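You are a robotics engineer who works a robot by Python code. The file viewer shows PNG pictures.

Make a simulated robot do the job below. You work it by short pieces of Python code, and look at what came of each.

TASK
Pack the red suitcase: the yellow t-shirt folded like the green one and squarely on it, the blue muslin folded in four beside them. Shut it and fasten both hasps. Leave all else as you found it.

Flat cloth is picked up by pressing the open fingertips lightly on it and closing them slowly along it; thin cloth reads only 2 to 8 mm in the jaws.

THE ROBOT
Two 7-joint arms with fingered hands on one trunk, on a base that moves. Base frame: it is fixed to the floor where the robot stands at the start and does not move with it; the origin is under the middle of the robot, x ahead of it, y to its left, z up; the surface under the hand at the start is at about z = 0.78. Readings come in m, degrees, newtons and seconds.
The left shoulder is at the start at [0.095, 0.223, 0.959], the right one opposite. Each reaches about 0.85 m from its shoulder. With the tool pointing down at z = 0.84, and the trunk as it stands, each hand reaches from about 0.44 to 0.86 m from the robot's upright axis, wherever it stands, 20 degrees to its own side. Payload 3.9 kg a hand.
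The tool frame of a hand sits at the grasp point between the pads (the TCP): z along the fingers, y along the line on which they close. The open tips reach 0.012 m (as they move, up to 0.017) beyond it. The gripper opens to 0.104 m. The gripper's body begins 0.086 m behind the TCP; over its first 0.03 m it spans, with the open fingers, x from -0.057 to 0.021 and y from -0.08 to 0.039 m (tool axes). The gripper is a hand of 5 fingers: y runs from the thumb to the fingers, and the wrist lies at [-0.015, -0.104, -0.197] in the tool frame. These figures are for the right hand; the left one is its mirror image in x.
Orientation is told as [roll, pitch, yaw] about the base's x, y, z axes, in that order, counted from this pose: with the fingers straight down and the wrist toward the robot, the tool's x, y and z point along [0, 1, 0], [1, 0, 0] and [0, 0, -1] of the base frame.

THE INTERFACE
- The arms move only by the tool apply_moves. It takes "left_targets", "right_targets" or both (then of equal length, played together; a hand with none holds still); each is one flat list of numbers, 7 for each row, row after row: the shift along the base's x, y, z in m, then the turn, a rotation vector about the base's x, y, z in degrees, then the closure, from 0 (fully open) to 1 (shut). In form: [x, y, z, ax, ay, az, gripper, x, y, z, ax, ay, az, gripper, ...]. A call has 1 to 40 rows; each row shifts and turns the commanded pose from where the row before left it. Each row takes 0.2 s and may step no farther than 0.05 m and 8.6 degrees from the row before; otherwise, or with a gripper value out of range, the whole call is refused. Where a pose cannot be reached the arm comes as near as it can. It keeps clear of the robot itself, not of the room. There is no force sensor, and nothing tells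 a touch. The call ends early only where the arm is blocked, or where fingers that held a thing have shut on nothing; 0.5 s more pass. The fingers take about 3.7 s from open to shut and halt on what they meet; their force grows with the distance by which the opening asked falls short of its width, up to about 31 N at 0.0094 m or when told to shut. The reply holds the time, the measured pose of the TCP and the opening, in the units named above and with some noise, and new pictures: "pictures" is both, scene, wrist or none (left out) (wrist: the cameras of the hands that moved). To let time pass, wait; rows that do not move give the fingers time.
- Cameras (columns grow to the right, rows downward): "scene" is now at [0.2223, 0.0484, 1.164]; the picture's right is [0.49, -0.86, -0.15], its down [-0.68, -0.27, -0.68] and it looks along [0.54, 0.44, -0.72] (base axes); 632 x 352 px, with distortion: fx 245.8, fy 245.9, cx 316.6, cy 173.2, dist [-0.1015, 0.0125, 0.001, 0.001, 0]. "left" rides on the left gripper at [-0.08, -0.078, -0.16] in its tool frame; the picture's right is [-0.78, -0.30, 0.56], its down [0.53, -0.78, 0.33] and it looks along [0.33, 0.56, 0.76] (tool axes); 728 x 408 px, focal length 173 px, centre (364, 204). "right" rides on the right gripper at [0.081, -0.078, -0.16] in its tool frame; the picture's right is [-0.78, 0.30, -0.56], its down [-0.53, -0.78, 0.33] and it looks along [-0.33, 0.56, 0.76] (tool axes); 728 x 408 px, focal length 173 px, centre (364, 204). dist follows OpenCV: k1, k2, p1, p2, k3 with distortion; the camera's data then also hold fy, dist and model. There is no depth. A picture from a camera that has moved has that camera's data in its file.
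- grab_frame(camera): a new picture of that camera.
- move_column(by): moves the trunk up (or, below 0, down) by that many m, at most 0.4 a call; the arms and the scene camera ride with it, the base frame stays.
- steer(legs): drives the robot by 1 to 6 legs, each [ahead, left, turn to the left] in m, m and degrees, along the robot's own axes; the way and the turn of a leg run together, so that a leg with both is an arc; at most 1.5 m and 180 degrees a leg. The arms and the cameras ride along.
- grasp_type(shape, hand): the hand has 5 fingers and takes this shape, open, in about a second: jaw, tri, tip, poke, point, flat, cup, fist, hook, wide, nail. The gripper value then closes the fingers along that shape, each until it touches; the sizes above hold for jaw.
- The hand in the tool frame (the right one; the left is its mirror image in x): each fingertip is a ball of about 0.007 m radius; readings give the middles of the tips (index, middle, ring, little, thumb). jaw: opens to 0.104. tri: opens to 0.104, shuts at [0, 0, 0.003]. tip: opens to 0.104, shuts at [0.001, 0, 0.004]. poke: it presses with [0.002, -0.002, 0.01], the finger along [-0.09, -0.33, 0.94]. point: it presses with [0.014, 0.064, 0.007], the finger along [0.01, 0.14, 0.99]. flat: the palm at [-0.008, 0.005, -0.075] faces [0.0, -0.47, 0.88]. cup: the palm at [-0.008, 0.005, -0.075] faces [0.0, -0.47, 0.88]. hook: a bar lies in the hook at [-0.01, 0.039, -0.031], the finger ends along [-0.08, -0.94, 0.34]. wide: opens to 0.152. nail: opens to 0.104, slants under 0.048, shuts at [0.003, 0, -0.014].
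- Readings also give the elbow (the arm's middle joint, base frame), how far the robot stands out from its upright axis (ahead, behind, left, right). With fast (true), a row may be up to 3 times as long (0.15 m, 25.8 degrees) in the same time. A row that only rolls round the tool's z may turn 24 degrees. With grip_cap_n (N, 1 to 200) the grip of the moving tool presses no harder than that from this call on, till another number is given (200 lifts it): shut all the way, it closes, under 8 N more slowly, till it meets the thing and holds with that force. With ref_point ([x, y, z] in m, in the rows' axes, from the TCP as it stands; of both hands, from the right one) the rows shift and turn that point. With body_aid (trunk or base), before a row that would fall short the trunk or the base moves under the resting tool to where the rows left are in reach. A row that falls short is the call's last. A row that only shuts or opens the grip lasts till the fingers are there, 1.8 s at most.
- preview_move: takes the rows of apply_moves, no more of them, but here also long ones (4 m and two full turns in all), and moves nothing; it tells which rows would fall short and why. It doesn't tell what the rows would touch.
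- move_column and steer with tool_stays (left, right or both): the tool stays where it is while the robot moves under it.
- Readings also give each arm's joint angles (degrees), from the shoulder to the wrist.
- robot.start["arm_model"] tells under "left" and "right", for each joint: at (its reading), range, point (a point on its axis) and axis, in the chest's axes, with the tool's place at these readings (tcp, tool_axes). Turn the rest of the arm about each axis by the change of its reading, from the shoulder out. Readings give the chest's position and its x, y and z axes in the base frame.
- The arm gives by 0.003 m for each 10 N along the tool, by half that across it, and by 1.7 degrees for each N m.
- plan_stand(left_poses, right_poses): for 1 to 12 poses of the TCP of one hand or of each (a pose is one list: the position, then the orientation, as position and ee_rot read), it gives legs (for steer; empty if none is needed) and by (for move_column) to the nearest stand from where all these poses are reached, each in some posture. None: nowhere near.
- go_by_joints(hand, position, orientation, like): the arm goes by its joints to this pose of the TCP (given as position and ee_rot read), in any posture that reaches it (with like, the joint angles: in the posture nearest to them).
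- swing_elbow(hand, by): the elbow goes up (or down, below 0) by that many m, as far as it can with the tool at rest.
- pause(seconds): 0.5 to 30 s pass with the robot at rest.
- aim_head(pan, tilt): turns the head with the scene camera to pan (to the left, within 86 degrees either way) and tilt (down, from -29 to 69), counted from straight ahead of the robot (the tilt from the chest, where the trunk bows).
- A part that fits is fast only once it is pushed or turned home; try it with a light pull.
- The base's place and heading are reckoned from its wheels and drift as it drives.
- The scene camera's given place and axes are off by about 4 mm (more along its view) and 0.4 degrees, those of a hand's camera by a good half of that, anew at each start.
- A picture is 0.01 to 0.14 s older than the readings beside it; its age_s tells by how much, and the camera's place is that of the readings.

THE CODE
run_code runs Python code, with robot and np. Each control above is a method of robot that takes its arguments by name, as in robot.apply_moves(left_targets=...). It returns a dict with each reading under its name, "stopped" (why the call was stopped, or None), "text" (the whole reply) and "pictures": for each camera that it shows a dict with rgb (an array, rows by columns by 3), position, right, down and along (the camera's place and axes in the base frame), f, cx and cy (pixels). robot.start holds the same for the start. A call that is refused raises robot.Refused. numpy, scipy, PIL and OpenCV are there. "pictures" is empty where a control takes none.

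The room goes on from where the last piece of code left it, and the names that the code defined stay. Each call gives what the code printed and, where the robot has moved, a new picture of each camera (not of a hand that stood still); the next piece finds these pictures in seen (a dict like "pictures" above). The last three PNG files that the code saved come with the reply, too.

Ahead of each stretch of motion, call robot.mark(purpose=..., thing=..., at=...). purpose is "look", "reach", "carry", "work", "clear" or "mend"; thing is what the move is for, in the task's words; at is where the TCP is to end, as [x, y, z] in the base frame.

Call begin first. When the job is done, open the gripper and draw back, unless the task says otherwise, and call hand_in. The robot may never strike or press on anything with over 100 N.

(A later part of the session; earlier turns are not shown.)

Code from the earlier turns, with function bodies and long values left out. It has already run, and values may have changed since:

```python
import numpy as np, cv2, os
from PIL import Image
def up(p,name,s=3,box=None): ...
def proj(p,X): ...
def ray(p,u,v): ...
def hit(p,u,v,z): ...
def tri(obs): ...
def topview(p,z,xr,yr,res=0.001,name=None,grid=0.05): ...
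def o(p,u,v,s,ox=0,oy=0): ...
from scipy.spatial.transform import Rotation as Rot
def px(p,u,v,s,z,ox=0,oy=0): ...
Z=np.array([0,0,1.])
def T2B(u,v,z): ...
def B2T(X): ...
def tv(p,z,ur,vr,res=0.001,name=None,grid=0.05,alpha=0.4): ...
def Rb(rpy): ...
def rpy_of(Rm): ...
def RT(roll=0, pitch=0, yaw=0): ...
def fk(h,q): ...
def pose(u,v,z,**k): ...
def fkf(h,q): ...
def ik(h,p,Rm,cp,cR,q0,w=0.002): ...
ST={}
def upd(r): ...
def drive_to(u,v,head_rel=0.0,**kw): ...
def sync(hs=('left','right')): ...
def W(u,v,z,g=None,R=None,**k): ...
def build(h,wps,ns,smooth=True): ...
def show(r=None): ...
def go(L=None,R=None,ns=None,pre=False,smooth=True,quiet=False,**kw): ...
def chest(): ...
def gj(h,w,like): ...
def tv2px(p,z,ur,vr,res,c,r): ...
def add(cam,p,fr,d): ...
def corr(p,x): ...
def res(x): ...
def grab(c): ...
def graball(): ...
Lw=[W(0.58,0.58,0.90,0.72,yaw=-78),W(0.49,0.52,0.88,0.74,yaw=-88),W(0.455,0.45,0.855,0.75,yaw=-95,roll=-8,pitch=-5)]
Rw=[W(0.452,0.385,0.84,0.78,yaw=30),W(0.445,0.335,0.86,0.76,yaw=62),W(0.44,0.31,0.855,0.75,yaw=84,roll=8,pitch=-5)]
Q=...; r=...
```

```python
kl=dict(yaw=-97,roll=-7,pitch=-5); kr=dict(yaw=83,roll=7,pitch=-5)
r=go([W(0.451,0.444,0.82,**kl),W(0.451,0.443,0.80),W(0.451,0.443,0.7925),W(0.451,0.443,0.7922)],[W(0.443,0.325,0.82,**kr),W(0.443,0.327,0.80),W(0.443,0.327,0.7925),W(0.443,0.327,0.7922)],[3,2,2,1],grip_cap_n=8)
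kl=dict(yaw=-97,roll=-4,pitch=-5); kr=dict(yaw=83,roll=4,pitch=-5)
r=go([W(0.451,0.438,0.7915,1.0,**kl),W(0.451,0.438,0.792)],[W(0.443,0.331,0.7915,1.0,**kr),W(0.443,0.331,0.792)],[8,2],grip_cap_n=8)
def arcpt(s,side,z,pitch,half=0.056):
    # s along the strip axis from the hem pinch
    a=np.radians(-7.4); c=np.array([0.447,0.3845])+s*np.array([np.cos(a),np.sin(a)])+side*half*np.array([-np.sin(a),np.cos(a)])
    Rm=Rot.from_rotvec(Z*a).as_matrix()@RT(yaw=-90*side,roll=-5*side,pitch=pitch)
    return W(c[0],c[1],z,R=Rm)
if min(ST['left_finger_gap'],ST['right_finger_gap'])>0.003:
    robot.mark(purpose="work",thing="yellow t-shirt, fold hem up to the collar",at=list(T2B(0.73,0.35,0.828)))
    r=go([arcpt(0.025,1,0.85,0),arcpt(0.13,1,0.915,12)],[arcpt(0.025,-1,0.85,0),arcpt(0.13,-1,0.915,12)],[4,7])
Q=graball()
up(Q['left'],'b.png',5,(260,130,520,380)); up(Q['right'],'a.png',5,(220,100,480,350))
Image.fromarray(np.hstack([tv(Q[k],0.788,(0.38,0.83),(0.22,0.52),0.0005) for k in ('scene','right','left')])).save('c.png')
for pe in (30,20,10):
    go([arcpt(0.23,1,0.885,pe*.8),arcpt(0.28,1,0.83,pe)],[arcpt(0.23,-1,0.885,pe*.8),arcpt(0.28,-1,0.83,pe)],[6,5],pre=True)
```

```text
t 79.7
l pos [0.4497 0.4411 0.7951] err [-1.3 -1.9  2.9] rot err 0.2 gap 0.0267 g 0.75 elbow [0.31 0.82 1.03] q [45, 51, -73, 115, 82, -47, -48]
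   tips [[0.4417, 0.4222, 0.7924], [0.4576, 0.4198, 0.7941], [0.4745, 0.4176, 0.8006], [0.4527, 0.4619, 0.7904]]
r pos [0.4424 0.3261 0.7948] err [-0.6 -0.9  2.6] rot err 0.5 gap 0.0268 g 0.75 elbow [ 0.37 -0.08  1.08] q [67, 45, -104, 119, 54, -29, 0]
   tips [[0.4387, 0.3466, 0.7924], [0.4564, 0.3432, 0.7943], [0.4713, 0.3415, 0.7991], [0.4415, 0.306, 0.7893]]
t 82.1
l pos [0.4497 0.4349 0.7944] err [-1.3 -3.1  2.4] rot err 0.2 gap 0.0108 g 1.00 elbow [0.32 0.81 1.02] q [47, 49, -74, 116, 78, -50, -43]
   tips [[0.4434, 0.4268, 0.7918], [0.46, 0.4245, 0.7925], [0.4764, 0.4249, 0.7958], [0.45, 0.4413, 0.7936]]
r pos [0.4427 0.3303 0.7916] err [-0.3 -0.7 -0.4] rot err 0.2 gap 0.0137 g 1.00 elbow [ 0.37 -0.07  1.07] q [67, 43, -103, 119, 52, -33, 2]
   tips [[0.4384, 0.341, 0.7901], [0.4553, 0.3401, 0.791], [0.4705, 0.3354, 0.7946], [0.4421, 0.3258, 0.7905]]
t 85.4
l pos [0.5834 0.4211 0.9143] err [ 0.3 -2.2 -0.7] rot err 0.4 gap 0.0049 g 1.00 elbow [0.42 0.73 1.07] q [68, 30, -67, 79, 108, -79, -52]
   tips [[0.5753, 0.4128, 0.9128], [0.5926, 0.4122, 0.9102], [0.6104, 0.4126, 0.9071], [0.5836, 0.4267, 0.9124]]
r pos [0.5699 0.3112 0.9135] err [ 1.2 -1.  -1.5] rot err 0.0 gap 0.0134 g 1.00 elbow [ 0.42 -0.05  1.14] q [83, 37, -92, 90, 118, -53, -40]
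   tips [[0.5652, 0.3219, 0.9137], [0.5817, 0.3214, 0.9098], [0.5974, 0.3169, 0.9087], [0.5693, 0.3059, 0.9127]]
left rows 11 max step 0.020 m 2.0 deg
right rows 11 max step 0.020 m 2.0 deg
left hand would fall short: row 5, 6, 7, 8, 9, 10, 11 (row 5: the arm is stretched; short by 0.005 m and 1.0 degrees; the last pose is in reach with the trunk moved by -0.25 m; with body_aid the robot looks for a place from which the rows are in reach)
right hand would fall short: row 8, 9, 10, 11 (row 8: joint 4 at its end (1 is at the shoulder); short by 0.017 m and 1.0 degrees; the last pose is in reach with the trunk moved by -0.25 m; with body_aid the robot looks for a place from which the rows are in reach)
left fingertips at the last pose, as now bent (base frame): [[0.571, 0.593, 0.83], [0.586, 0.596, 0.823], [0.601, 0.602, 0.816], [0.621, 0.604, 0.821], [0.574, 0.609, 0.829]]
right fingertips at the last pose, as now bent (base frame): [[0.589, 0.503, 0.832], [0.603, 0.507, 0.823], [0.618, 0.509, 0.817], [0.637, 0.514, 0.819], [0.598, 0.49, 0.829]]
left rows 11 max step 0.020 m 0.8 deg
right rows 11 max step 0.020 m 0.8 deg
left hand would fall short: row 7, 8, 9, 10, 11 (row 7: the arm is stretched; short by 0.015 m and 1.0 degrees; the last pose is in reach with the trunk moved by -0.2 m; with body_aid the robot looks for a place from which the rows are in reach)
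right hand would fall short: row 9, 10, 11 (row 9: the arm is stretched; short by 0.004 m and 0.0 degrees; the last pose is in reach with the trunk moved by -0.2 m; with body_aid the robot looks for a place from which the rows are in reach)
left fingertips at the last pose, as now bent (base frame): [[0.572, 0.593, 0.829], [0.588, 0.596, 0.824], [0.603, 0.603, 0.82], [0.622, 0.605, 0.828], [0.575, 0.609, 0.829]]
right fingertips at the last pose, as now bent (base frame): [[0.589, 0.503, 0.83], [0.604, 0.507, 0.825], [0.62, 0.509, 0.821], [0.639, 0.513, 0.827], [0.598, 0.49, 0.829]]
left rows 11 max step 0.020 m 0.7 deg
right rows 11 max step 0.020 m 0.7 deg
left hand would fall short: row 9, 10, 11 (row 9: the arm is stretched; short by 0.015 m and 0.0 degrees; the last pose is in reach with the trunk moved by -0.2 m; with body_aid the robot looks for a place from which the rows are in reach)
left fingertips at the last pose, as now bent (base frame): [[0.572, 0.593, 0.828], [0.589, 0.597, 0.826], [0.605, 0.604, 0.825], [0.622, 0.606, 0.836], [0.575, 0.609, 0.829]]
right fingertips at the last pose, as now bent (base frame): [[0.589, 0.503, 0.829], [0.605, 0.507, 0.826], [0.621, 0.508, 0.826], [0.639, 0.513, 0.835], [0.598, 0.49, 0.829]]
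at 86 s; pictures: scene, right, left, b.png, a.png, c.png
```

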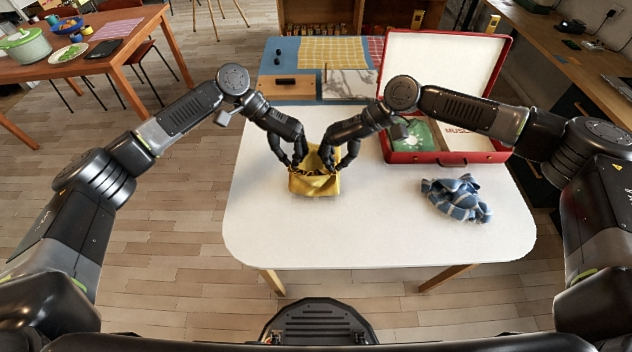

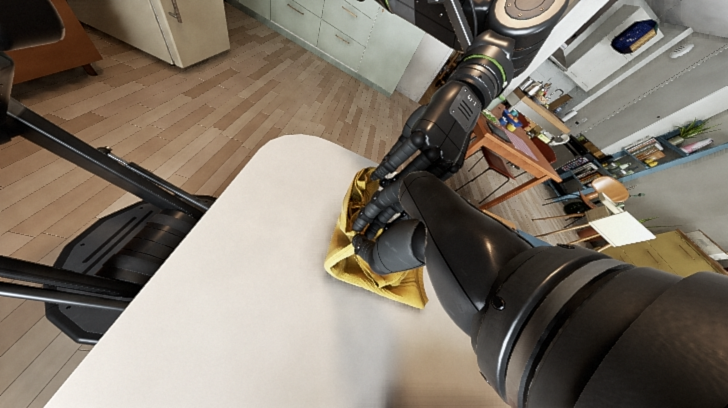

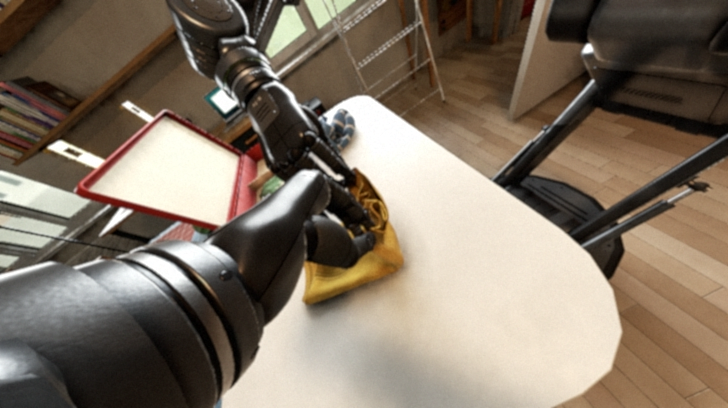

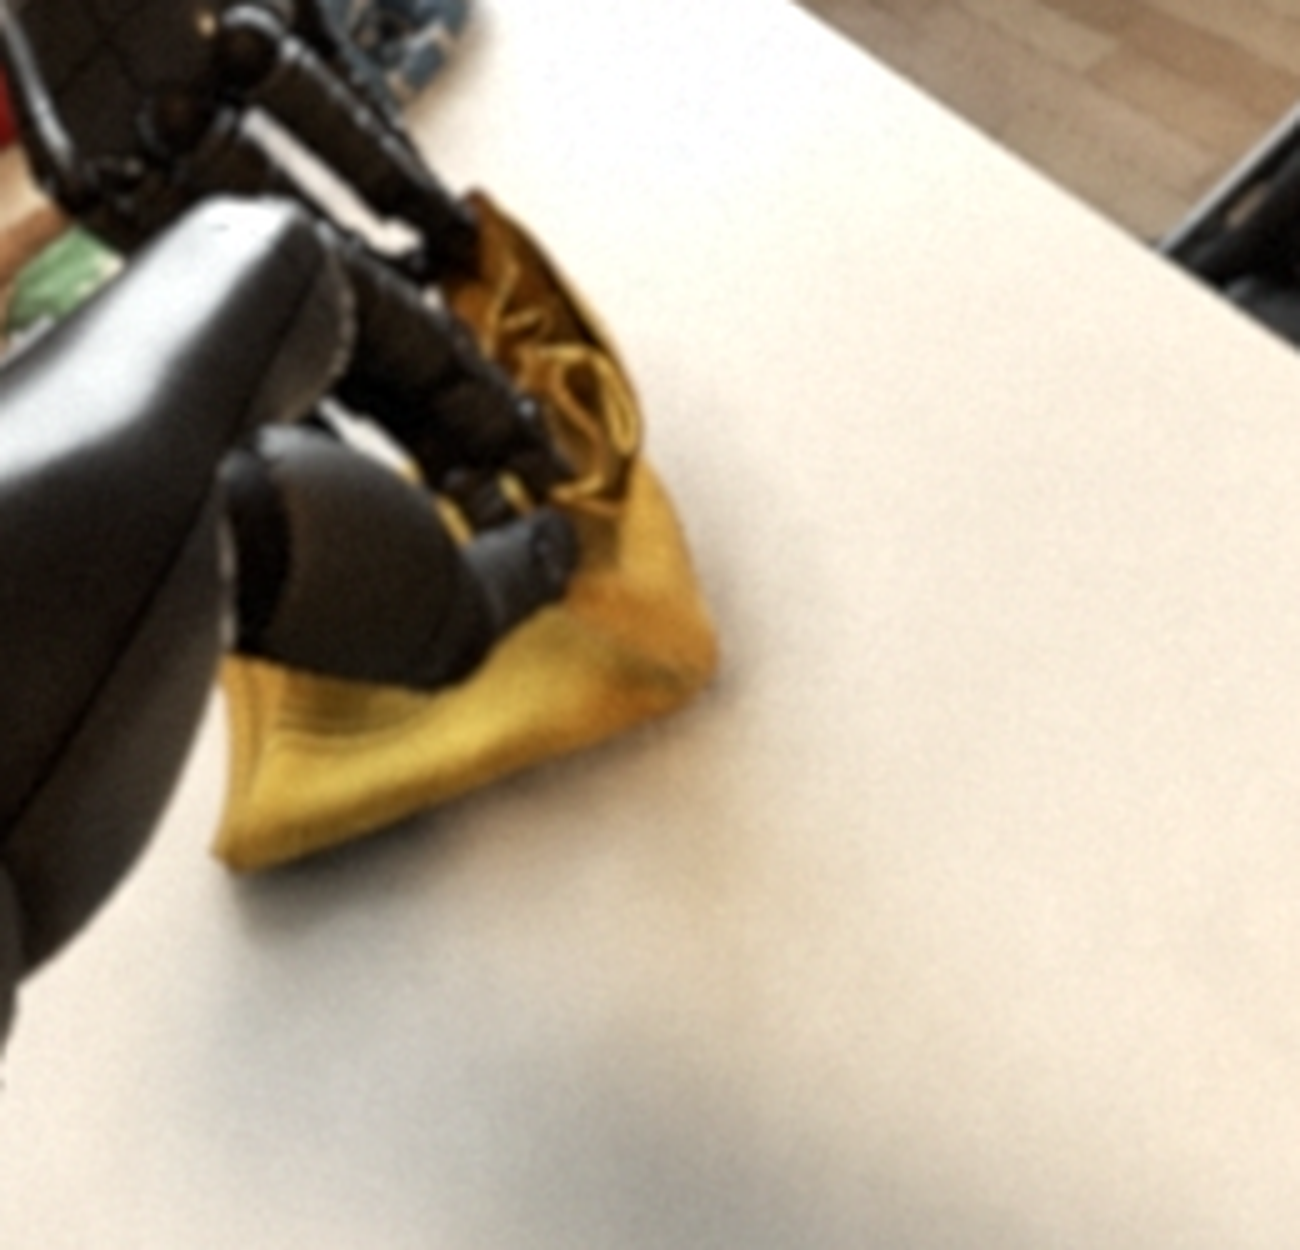

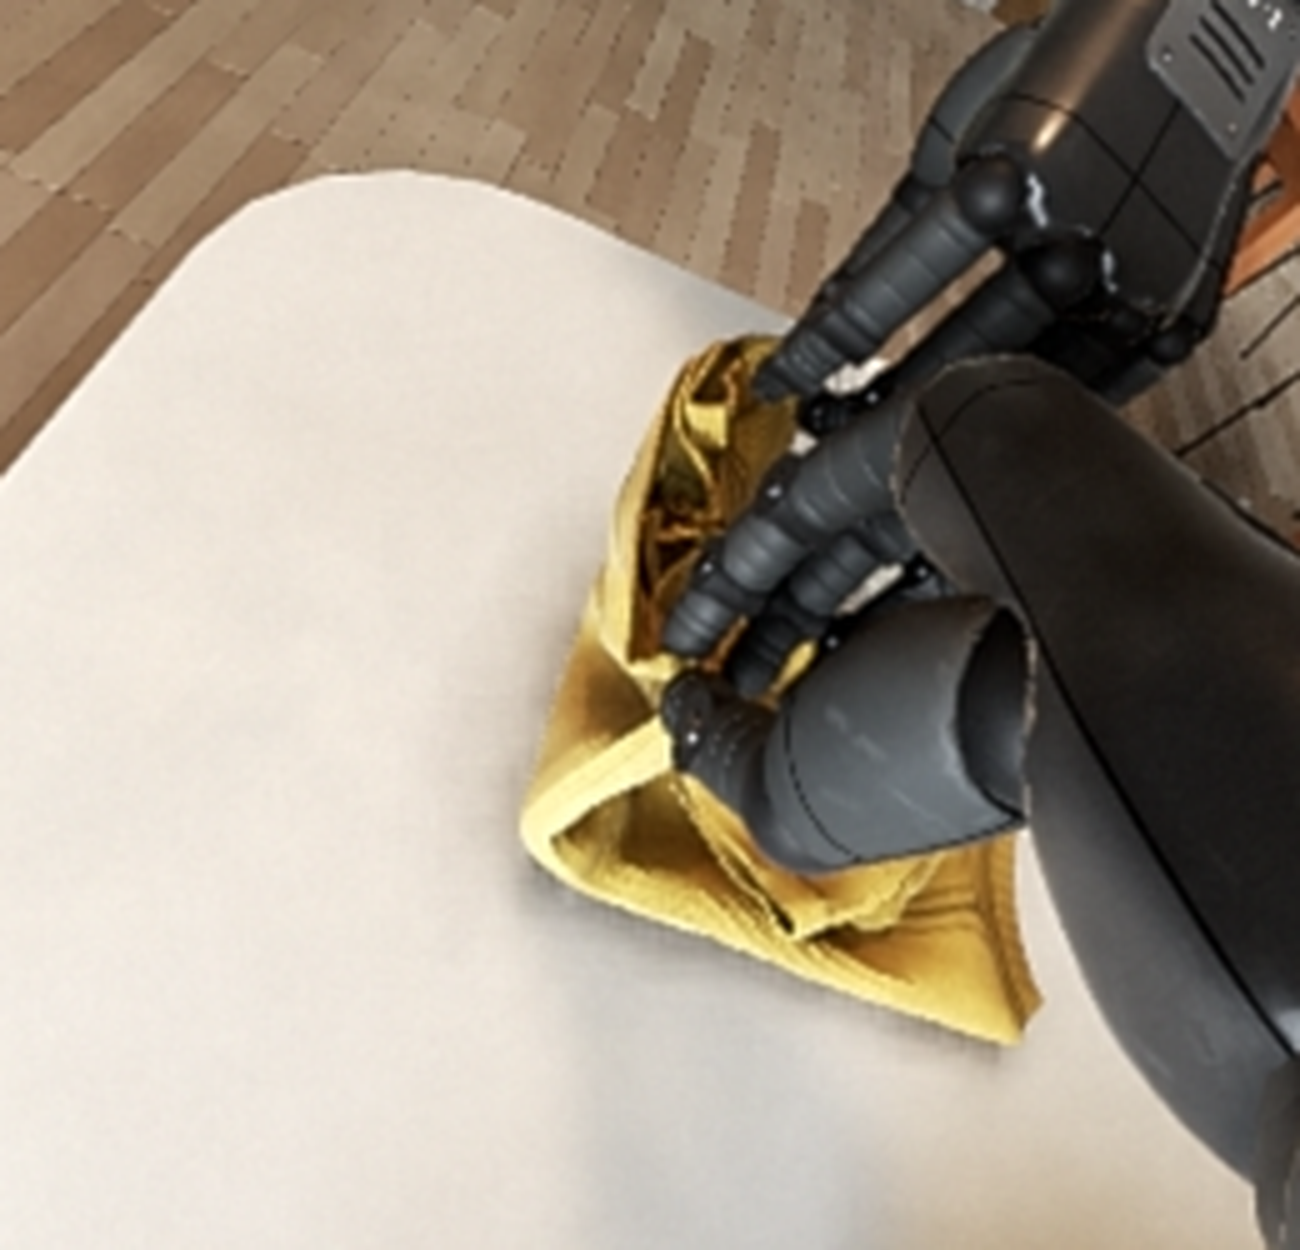

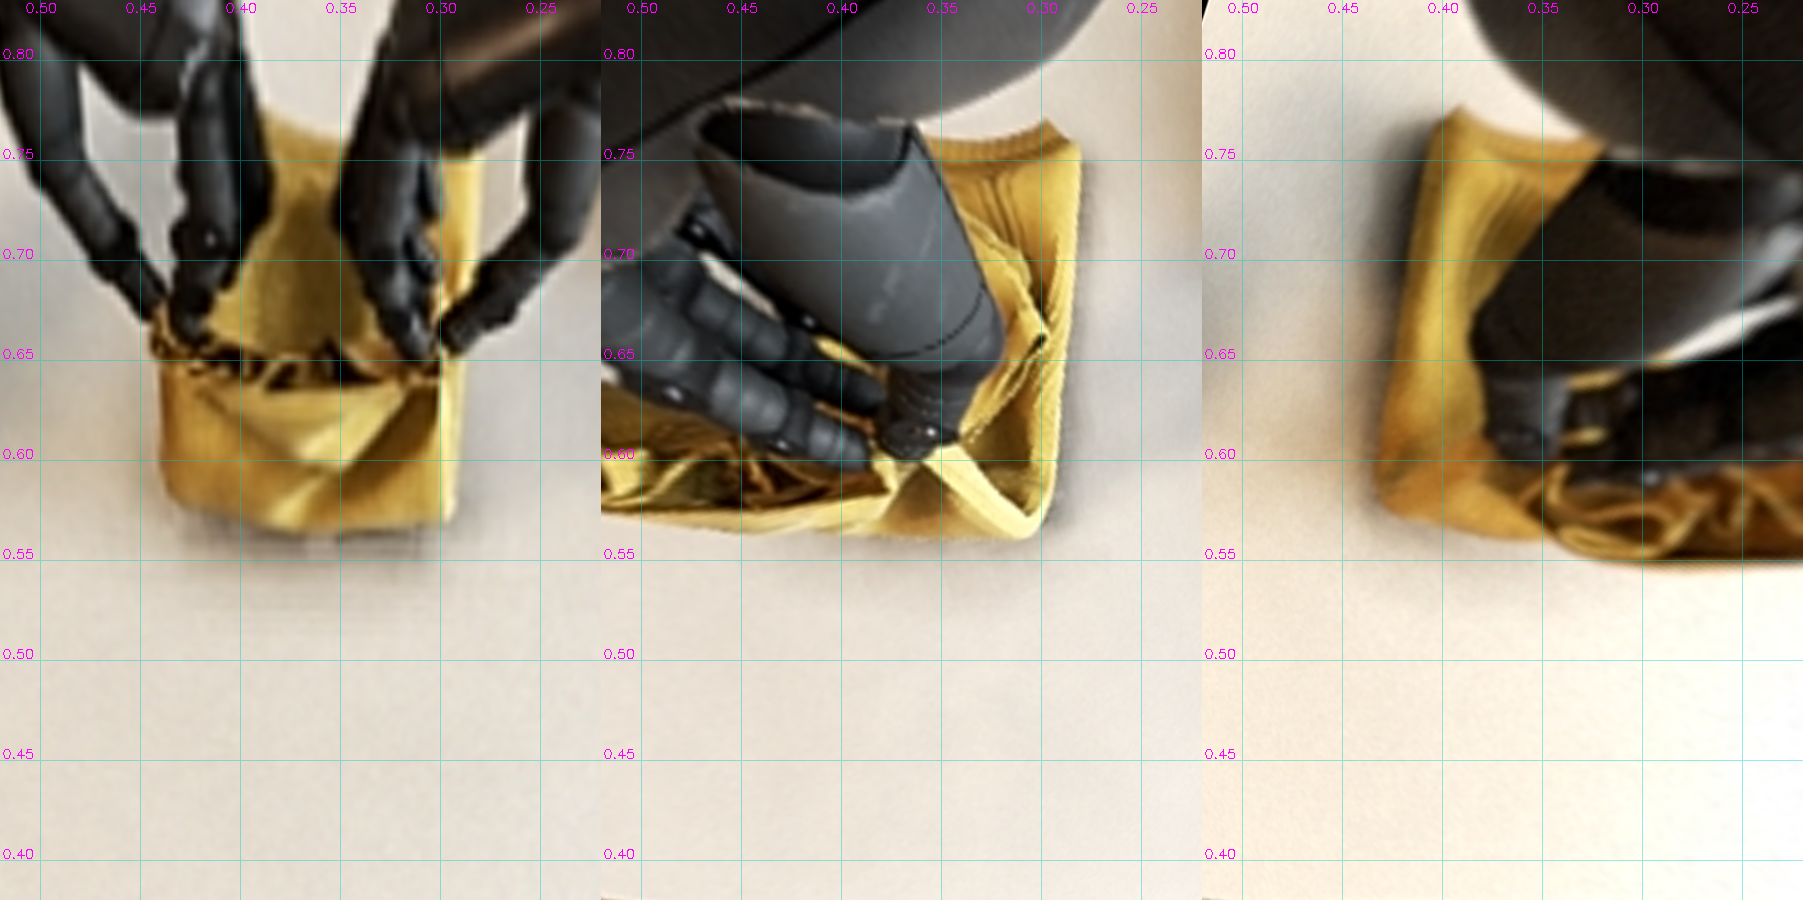

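```python
def arcpt(s,side,z,pitch,half=0.056,yaw=90,g=None,roll=5):
    a=np.radians(-7.4); c=np.array([0.447,0.3845])+s*np.array([np.cos(a),np.sin(a)])+side*half*np.array([-np.sin(a),np.cos(a)])
    Rm=Rot.from_rotvec(Z*a).as_matrix()@RT(yaw=-yaw*side,roll=-roll*side,pitch=pitch)
    return W(c[0],c[1],z,g,R=Rm)
for yl,yr,pe in ((55,65,14),(50,60,8),(50,58,0)):
    Lw=[arcpt(0.23,1,0.885,(pe+12)/2,yaw=yl+10),arcpt(0.285,1,0.832,pe,yaw=yl)]; Rw=[arcpt(0.23,-1,0.885,(pe+12)/2,yaw=yr+10),arcpt(0.285,-1,0.832,pe,yaw=yr)]
    r=go(Lw,Rw,[6,5],pre=True)
    if 'every row' in r['text']: break
if 'every row' in r['text']:
    r=go(Lw,Rw,[6,5])
    Q=graball()
    up(Q['left'],'b.png',5,(260,130,520,380)); up(Q['right'],'a.png',5,(200,130,460,380))
    Image.fromarray(np.hstack([tv(Q[k],0.795,(0.53,0.83),(0.22,0.52),0.0005) for k in ('scene','right','left')])).save('c.png')
```

```text
left rows 11 max step 0.019 m 4.2 deg
right rows 11 max step 0.019 m 2.5 deg
every row is in reach
left fingertips at the last pose, as now bent (base frame): [[0.583, 0.593, 0.829], [0.594, 0.605, 0.826], [0.604, 0.62, 0.824], [0.618, 0.631, 0.834], [0.577, 0.607, 0.832]]
right fingertips at the last pose, as now bent (base frame): [[0.598, 0.506, 0.831], [0.614, 0.503, 0.827], [0.629, 0.497, 0.824], [0.648, 0.495, 0.832], [0.6, 0.49, 0.832]]
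t 89.2
l pos [0.7364 0.4007 0.8319] err [-0.5 -2.6 -0.1] rot err 0.2 gap 0.0048 g 1.00 elbow [0.46 0.59 1.08] q [73, 5, -67, 24, 98, -68, -49]
   tips [[0.7341, 0.3896, 0.8293], [0.7484, 0.3991, 0.8262], [0.7626, 0.4097, 0.8228], [0.7329, 0.4063, 0.831]]
r pos [0.7231 0.2915 0.8312] err [ 0.7 -0.7 -0.8] rot err 0.1 gap 0.0134 g 1.00 elbow [0.45 0.06 1.1 ] q [76, 17, -90, 44, 119, -55, -42]
   tips [[0.7233, 0.3032, 0.8306], [0.7377, 0.2956, 0.8258], [0.7499, 0.285, 0.8242], [0.7204, 0.2869, 0.831]]
at 89 s; pictures: scene, right, left, b.png, a.png, c.png
```

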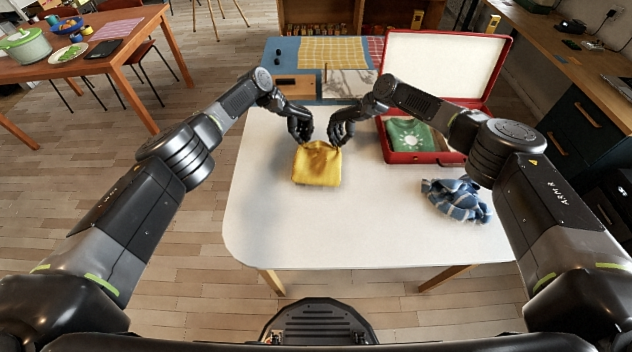

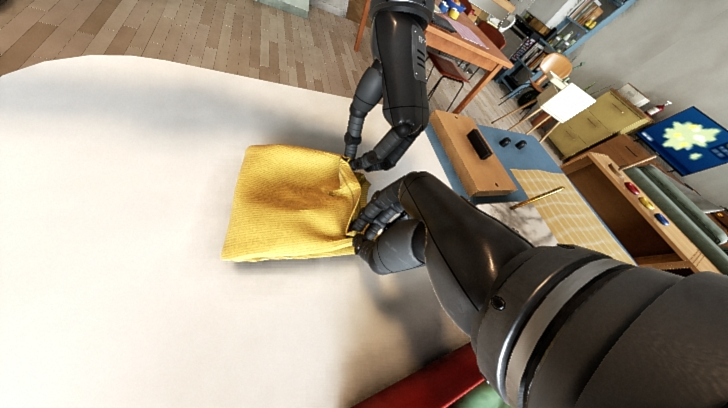

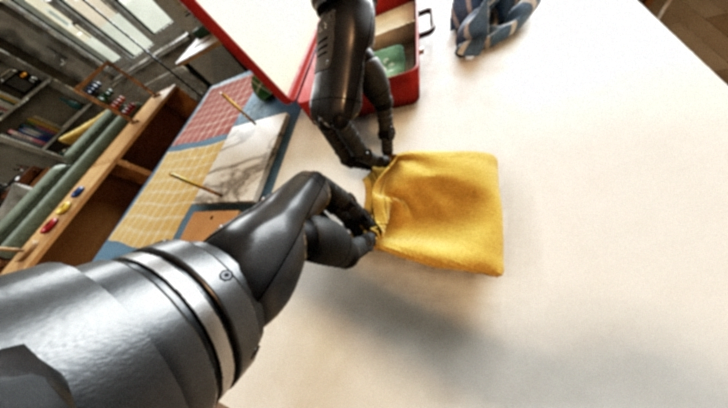

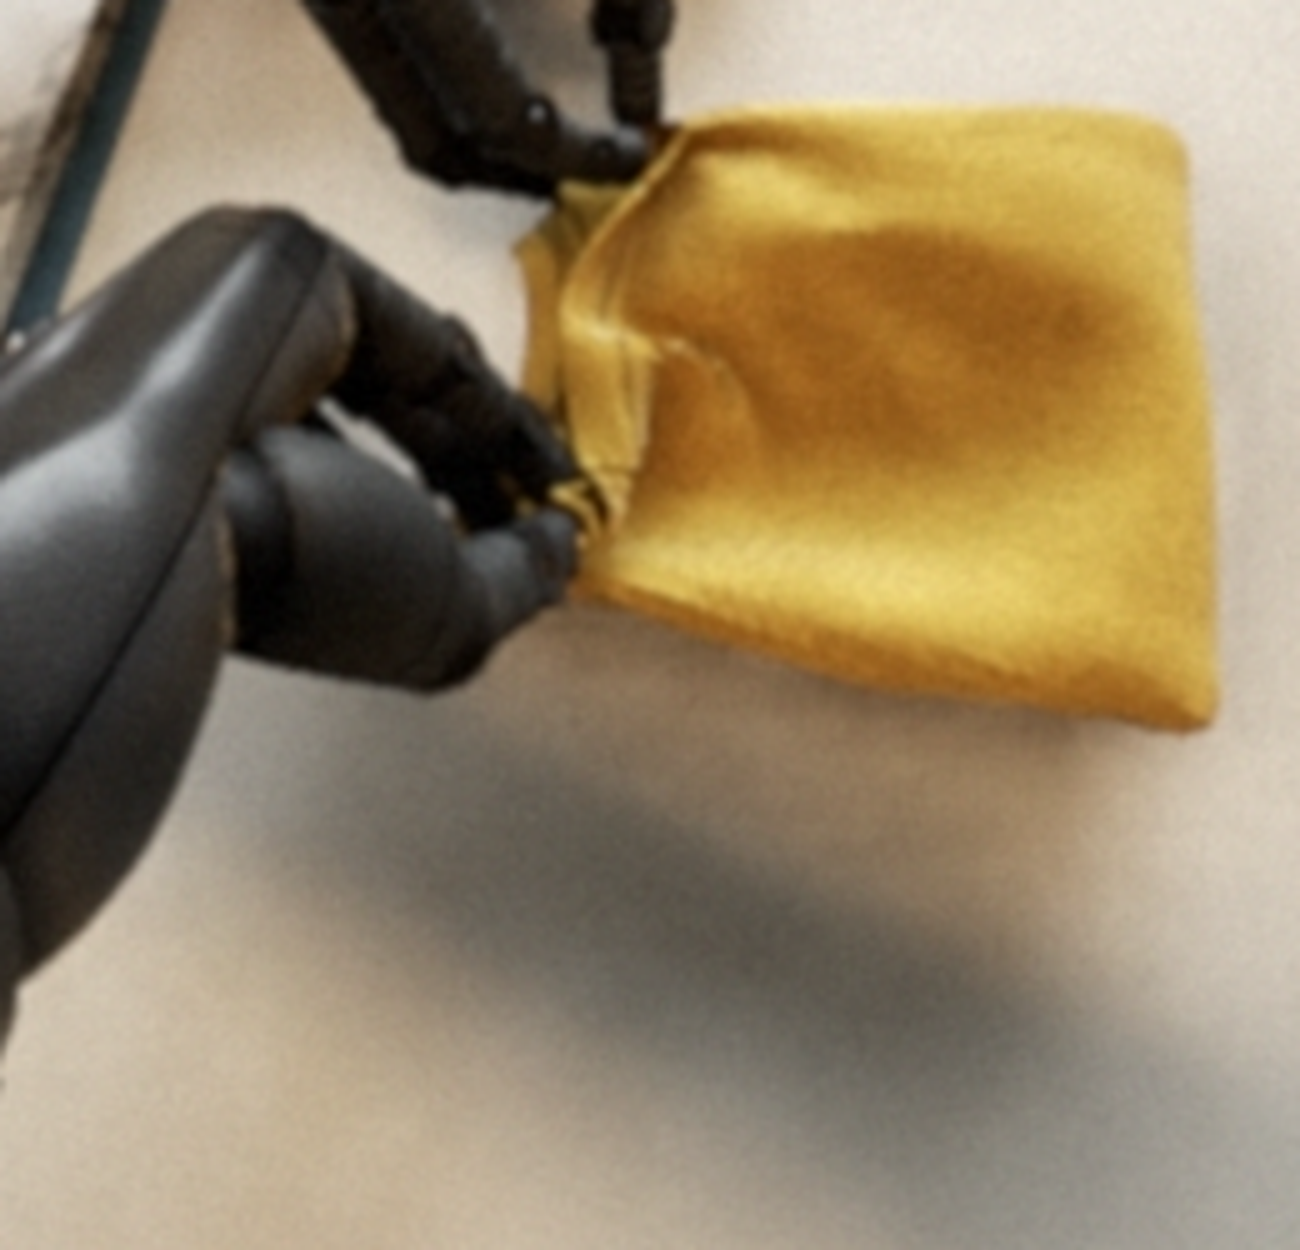

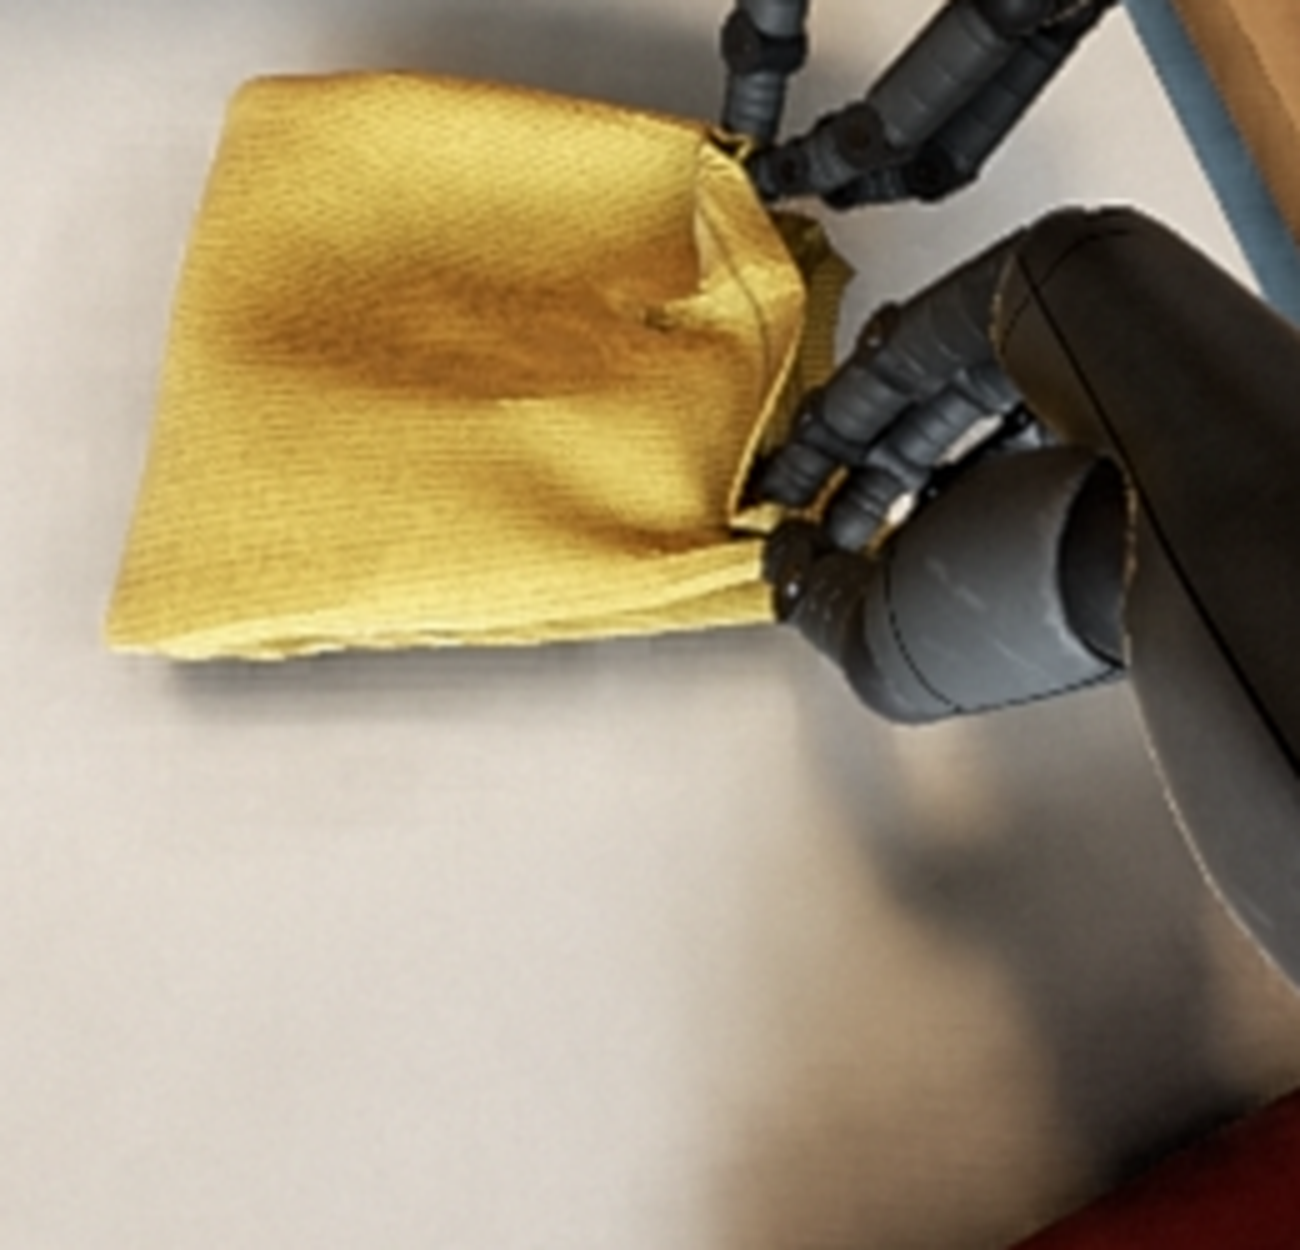

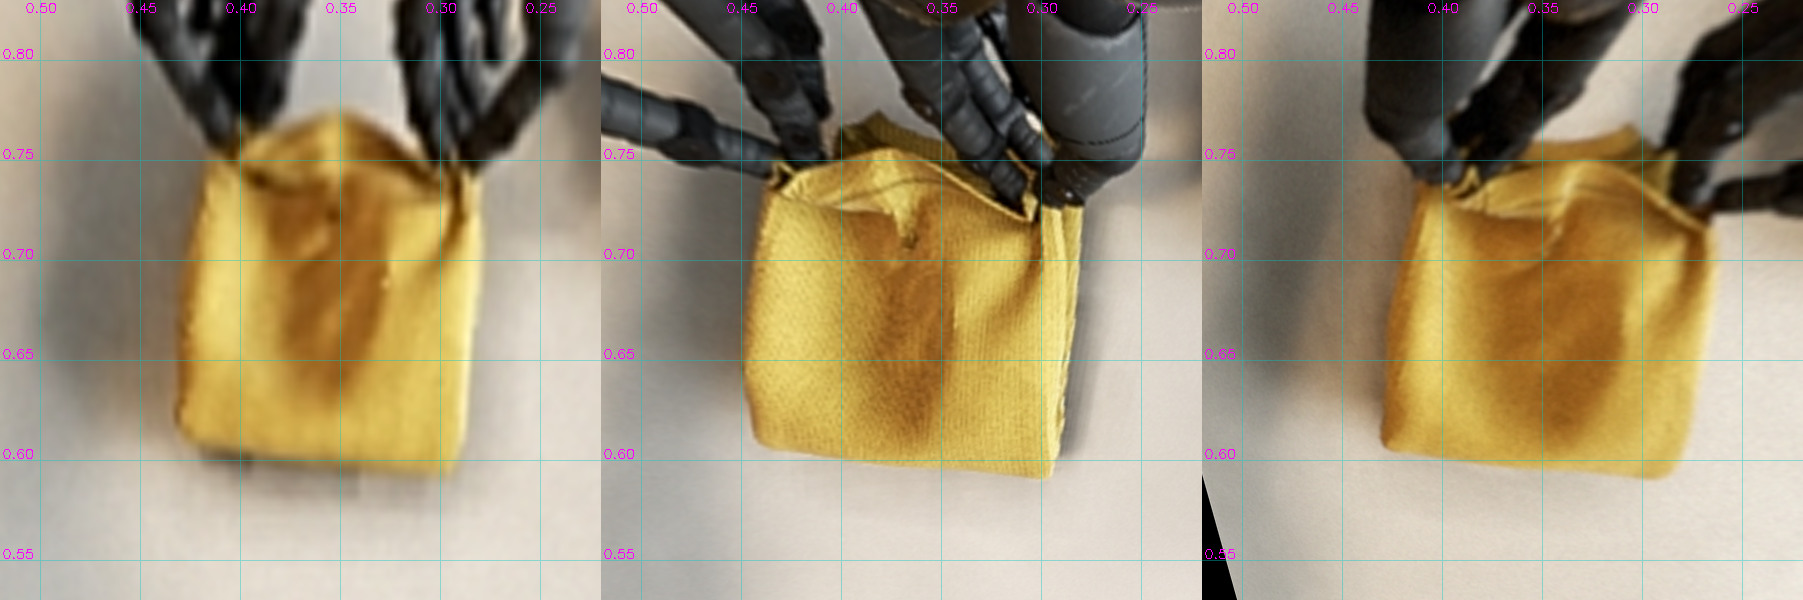

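```python
Lw=[arcpt(0.288,1,0.814,14,yaw=55),arcpt(0.291,1,0.814,12,yaw=54,half=0.058,g=0.76)]; Rw=[arcpt(0.288,-1,0.814,14,yaw=65),arcpt(0.291,-1,0.814,12,yaw=64,half=0.058,g=0.76)]
r=go(Lw,Rw,[3,6],quiet=True)
robot.mark(purpose="clear",thing="yellow t-shirt",at=list(T2B(0.70,0.27,0.89)))
r=go([arcpt(0.295,1,0.85,8,yaw=54,half=0.062),W(0.68,0.52,0.90,0.6,yaw=-60)],[arcpt(0.295,-1,0.85,8,yaw=64,half=0.062),W(0.70,0.28,0.90,0.6,yaw=70)],[3,5])
Q=graball()
up(Q['left'],'b.png',5,(300,60,600,300)); up(Q['right'],'a.png',5,(180,80,460,330))
Image.fromarray(np.hstack([tv(Q[k],0.80,(0.53,0.83),(0.22,0.52),0.0005) for k in ('scene','right','left')])).save('c.png')
```

```text
t 97.5
l pos [0.6791 0.5177 0.9004] err [-0.9 -2.3  0.4] rot err 0.1 gap 0.041 g 0.60 elbow [0.39 0.79 1.1 ] q [71, 43, -73, 84, 90, -56, -26]
   tips [[0.6877, 0.491, 0.8968], [0.7027, 0.4983, 0.8961], [0.7181, 0.5068, 0.8995], [0.6647, 0.543, 0.8972]]
r pos [0.7004 0.2793 0.8999] err [ 0.4 -0.7 -0.1] rot err 0.4 gap 0.0419 g 0.60 elbow [ 0.44 -0.01  1.15] q [86, 29, -96, 70, 110, -49, -38]
   tips [[0.7049, 0.3072, 0.896], [0.7214, 0.3012, 0.896], [0.7354, 0.2959, 0.8992], [0.6897, 0.2528, 0.8971]]
at 98 s; pictures: scene, right, left, b.png, a.png, c.png
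```

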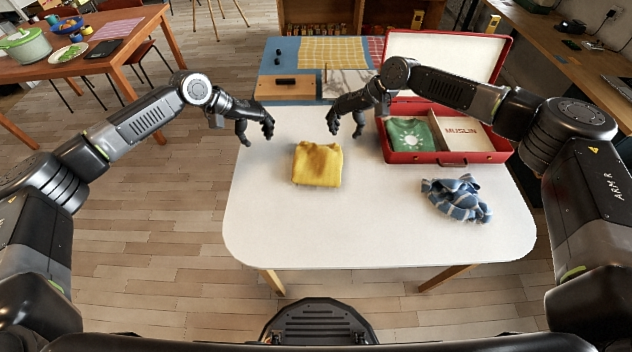

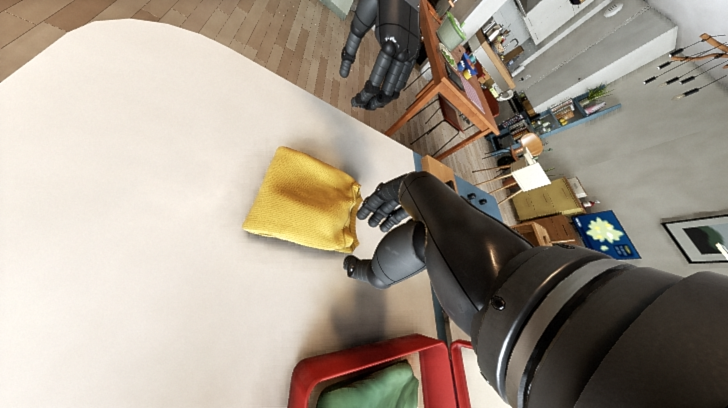

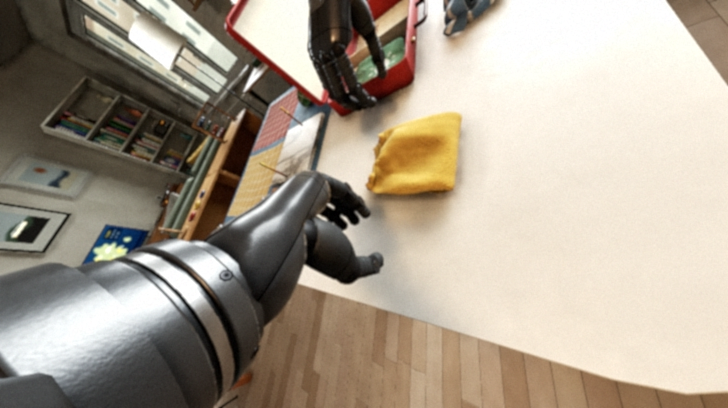

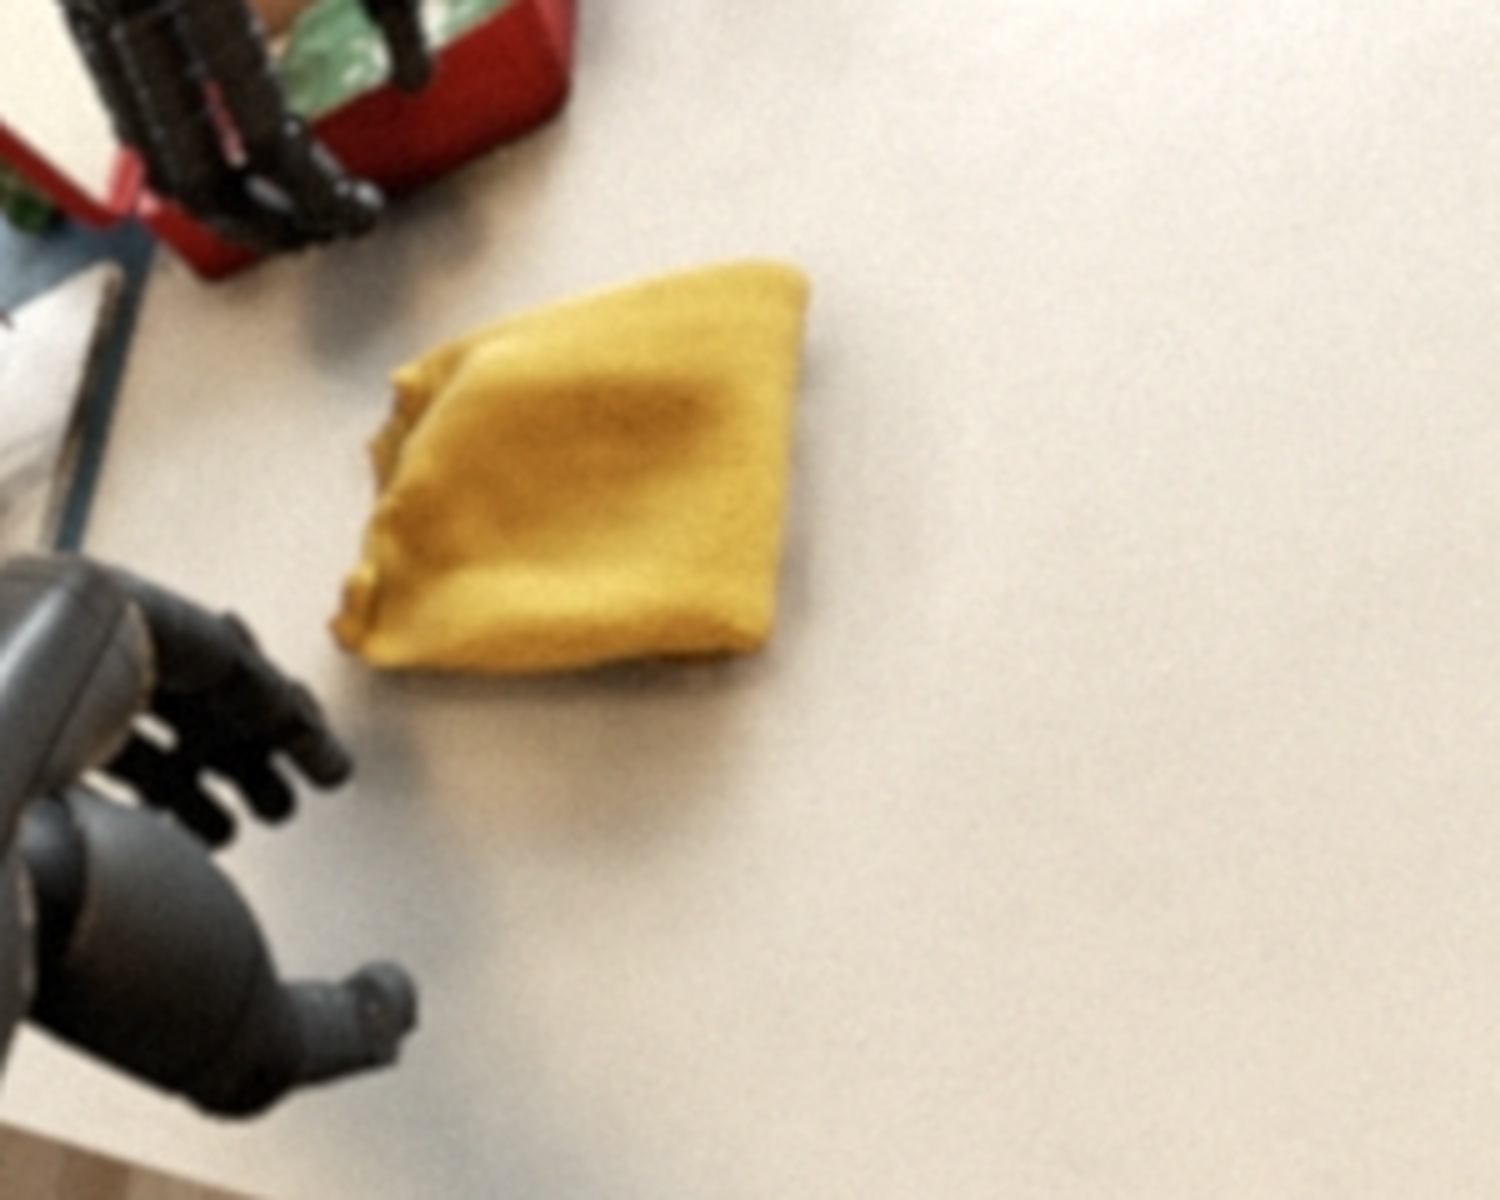

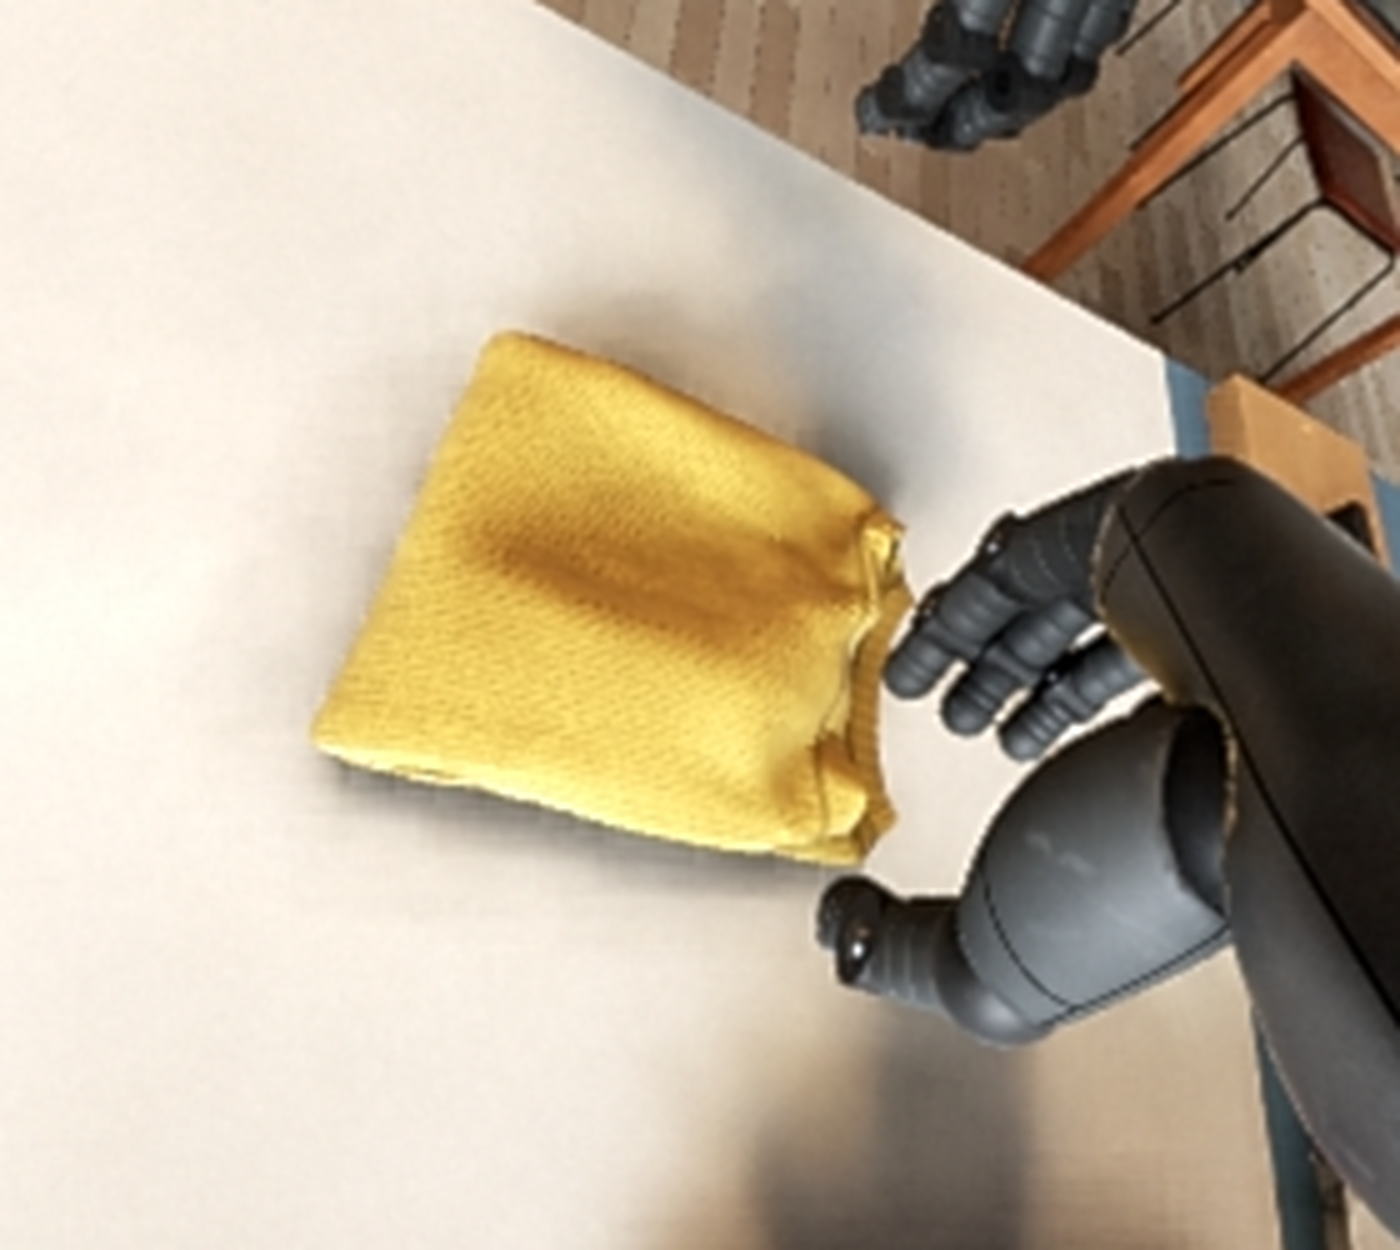

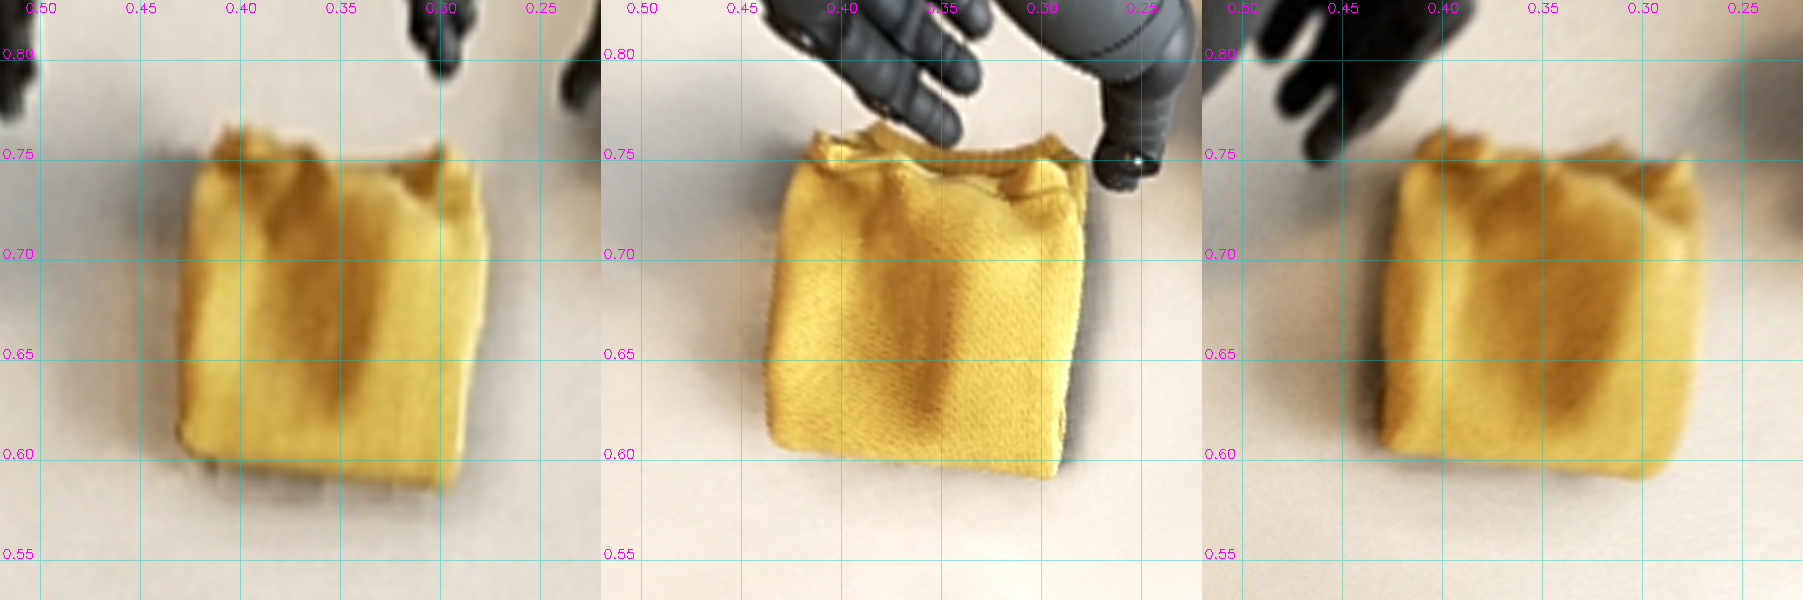

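```python
robot.mark(purpose="reach",thing="folded yellow t-shirt, left edge",at=list(T2B(0.68,0.415,0.795)))
r=drive_to(0.19,0.17,tool_stays='both'); print(r['stopped'],r['robot x, y, heading'],B2T(list(r['robot x, y, heading'][:2])+[0]))
r=upd(robot.move_column(by=-0.09,tool_stays='both')); print(r['stopped'],r['chest position'],r['chest axes'],r['time']); show(); sync()
Q=graball(); QA=Q
up(Q['scene'],'a.png',3)
Image.fromarray(np.hstack([tv(Q[k],0.80,(0.53,0.83),(0.22,0.52),0.0005) for k in ('scene','right','left')])).save('c.png')
```

```text
leg [ 0.06332757 -0.18671312] 0.39999999999999736
None [0.1287, 0.2184, 17.9] [0.18841752 0.16959095 0.        ]
None [0.137, 0.2246, 1.0933] [[0.9452, 0.3035, -0.1206], [-0.306, 0.952, -0.002], [0.1143, 0.0388, 0.9927]] 104.4
l pos [0.6785 0.5188 0.9015] err [-1.5 -1.2  1.5] rot err 0.6 gap 0.041 g 0.60 elbow [0.35 0.7  1.05] q [75, 72, -61, 94, 108, -70, -41]
   tips [[0.6874, 0.4922, 0.898], [0.7023, 0.4996, 0.8973], [0.7176, 0.5083, 0.9007], [0.6638, 0.5439, 0.8983]]
r pos [0.7009 0.2796 0.901 ] err [ 0.9 -0.4  1. ] rot err 0.5 gap 0.0419 g 0.60 elbow [ 0.56 -0.1   1.13] q [105, 12, -100, 84, 99, -46, 0]
   tips [[0.7051, 0.3075, 0.8971], [0.7217, 0.3016, 0.8971], [0.7357, 0.2966, 0.9003], [0.6905, 0.2529, 0.8982]]
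at 104 s; pictures: scene, a.png, c.png
```

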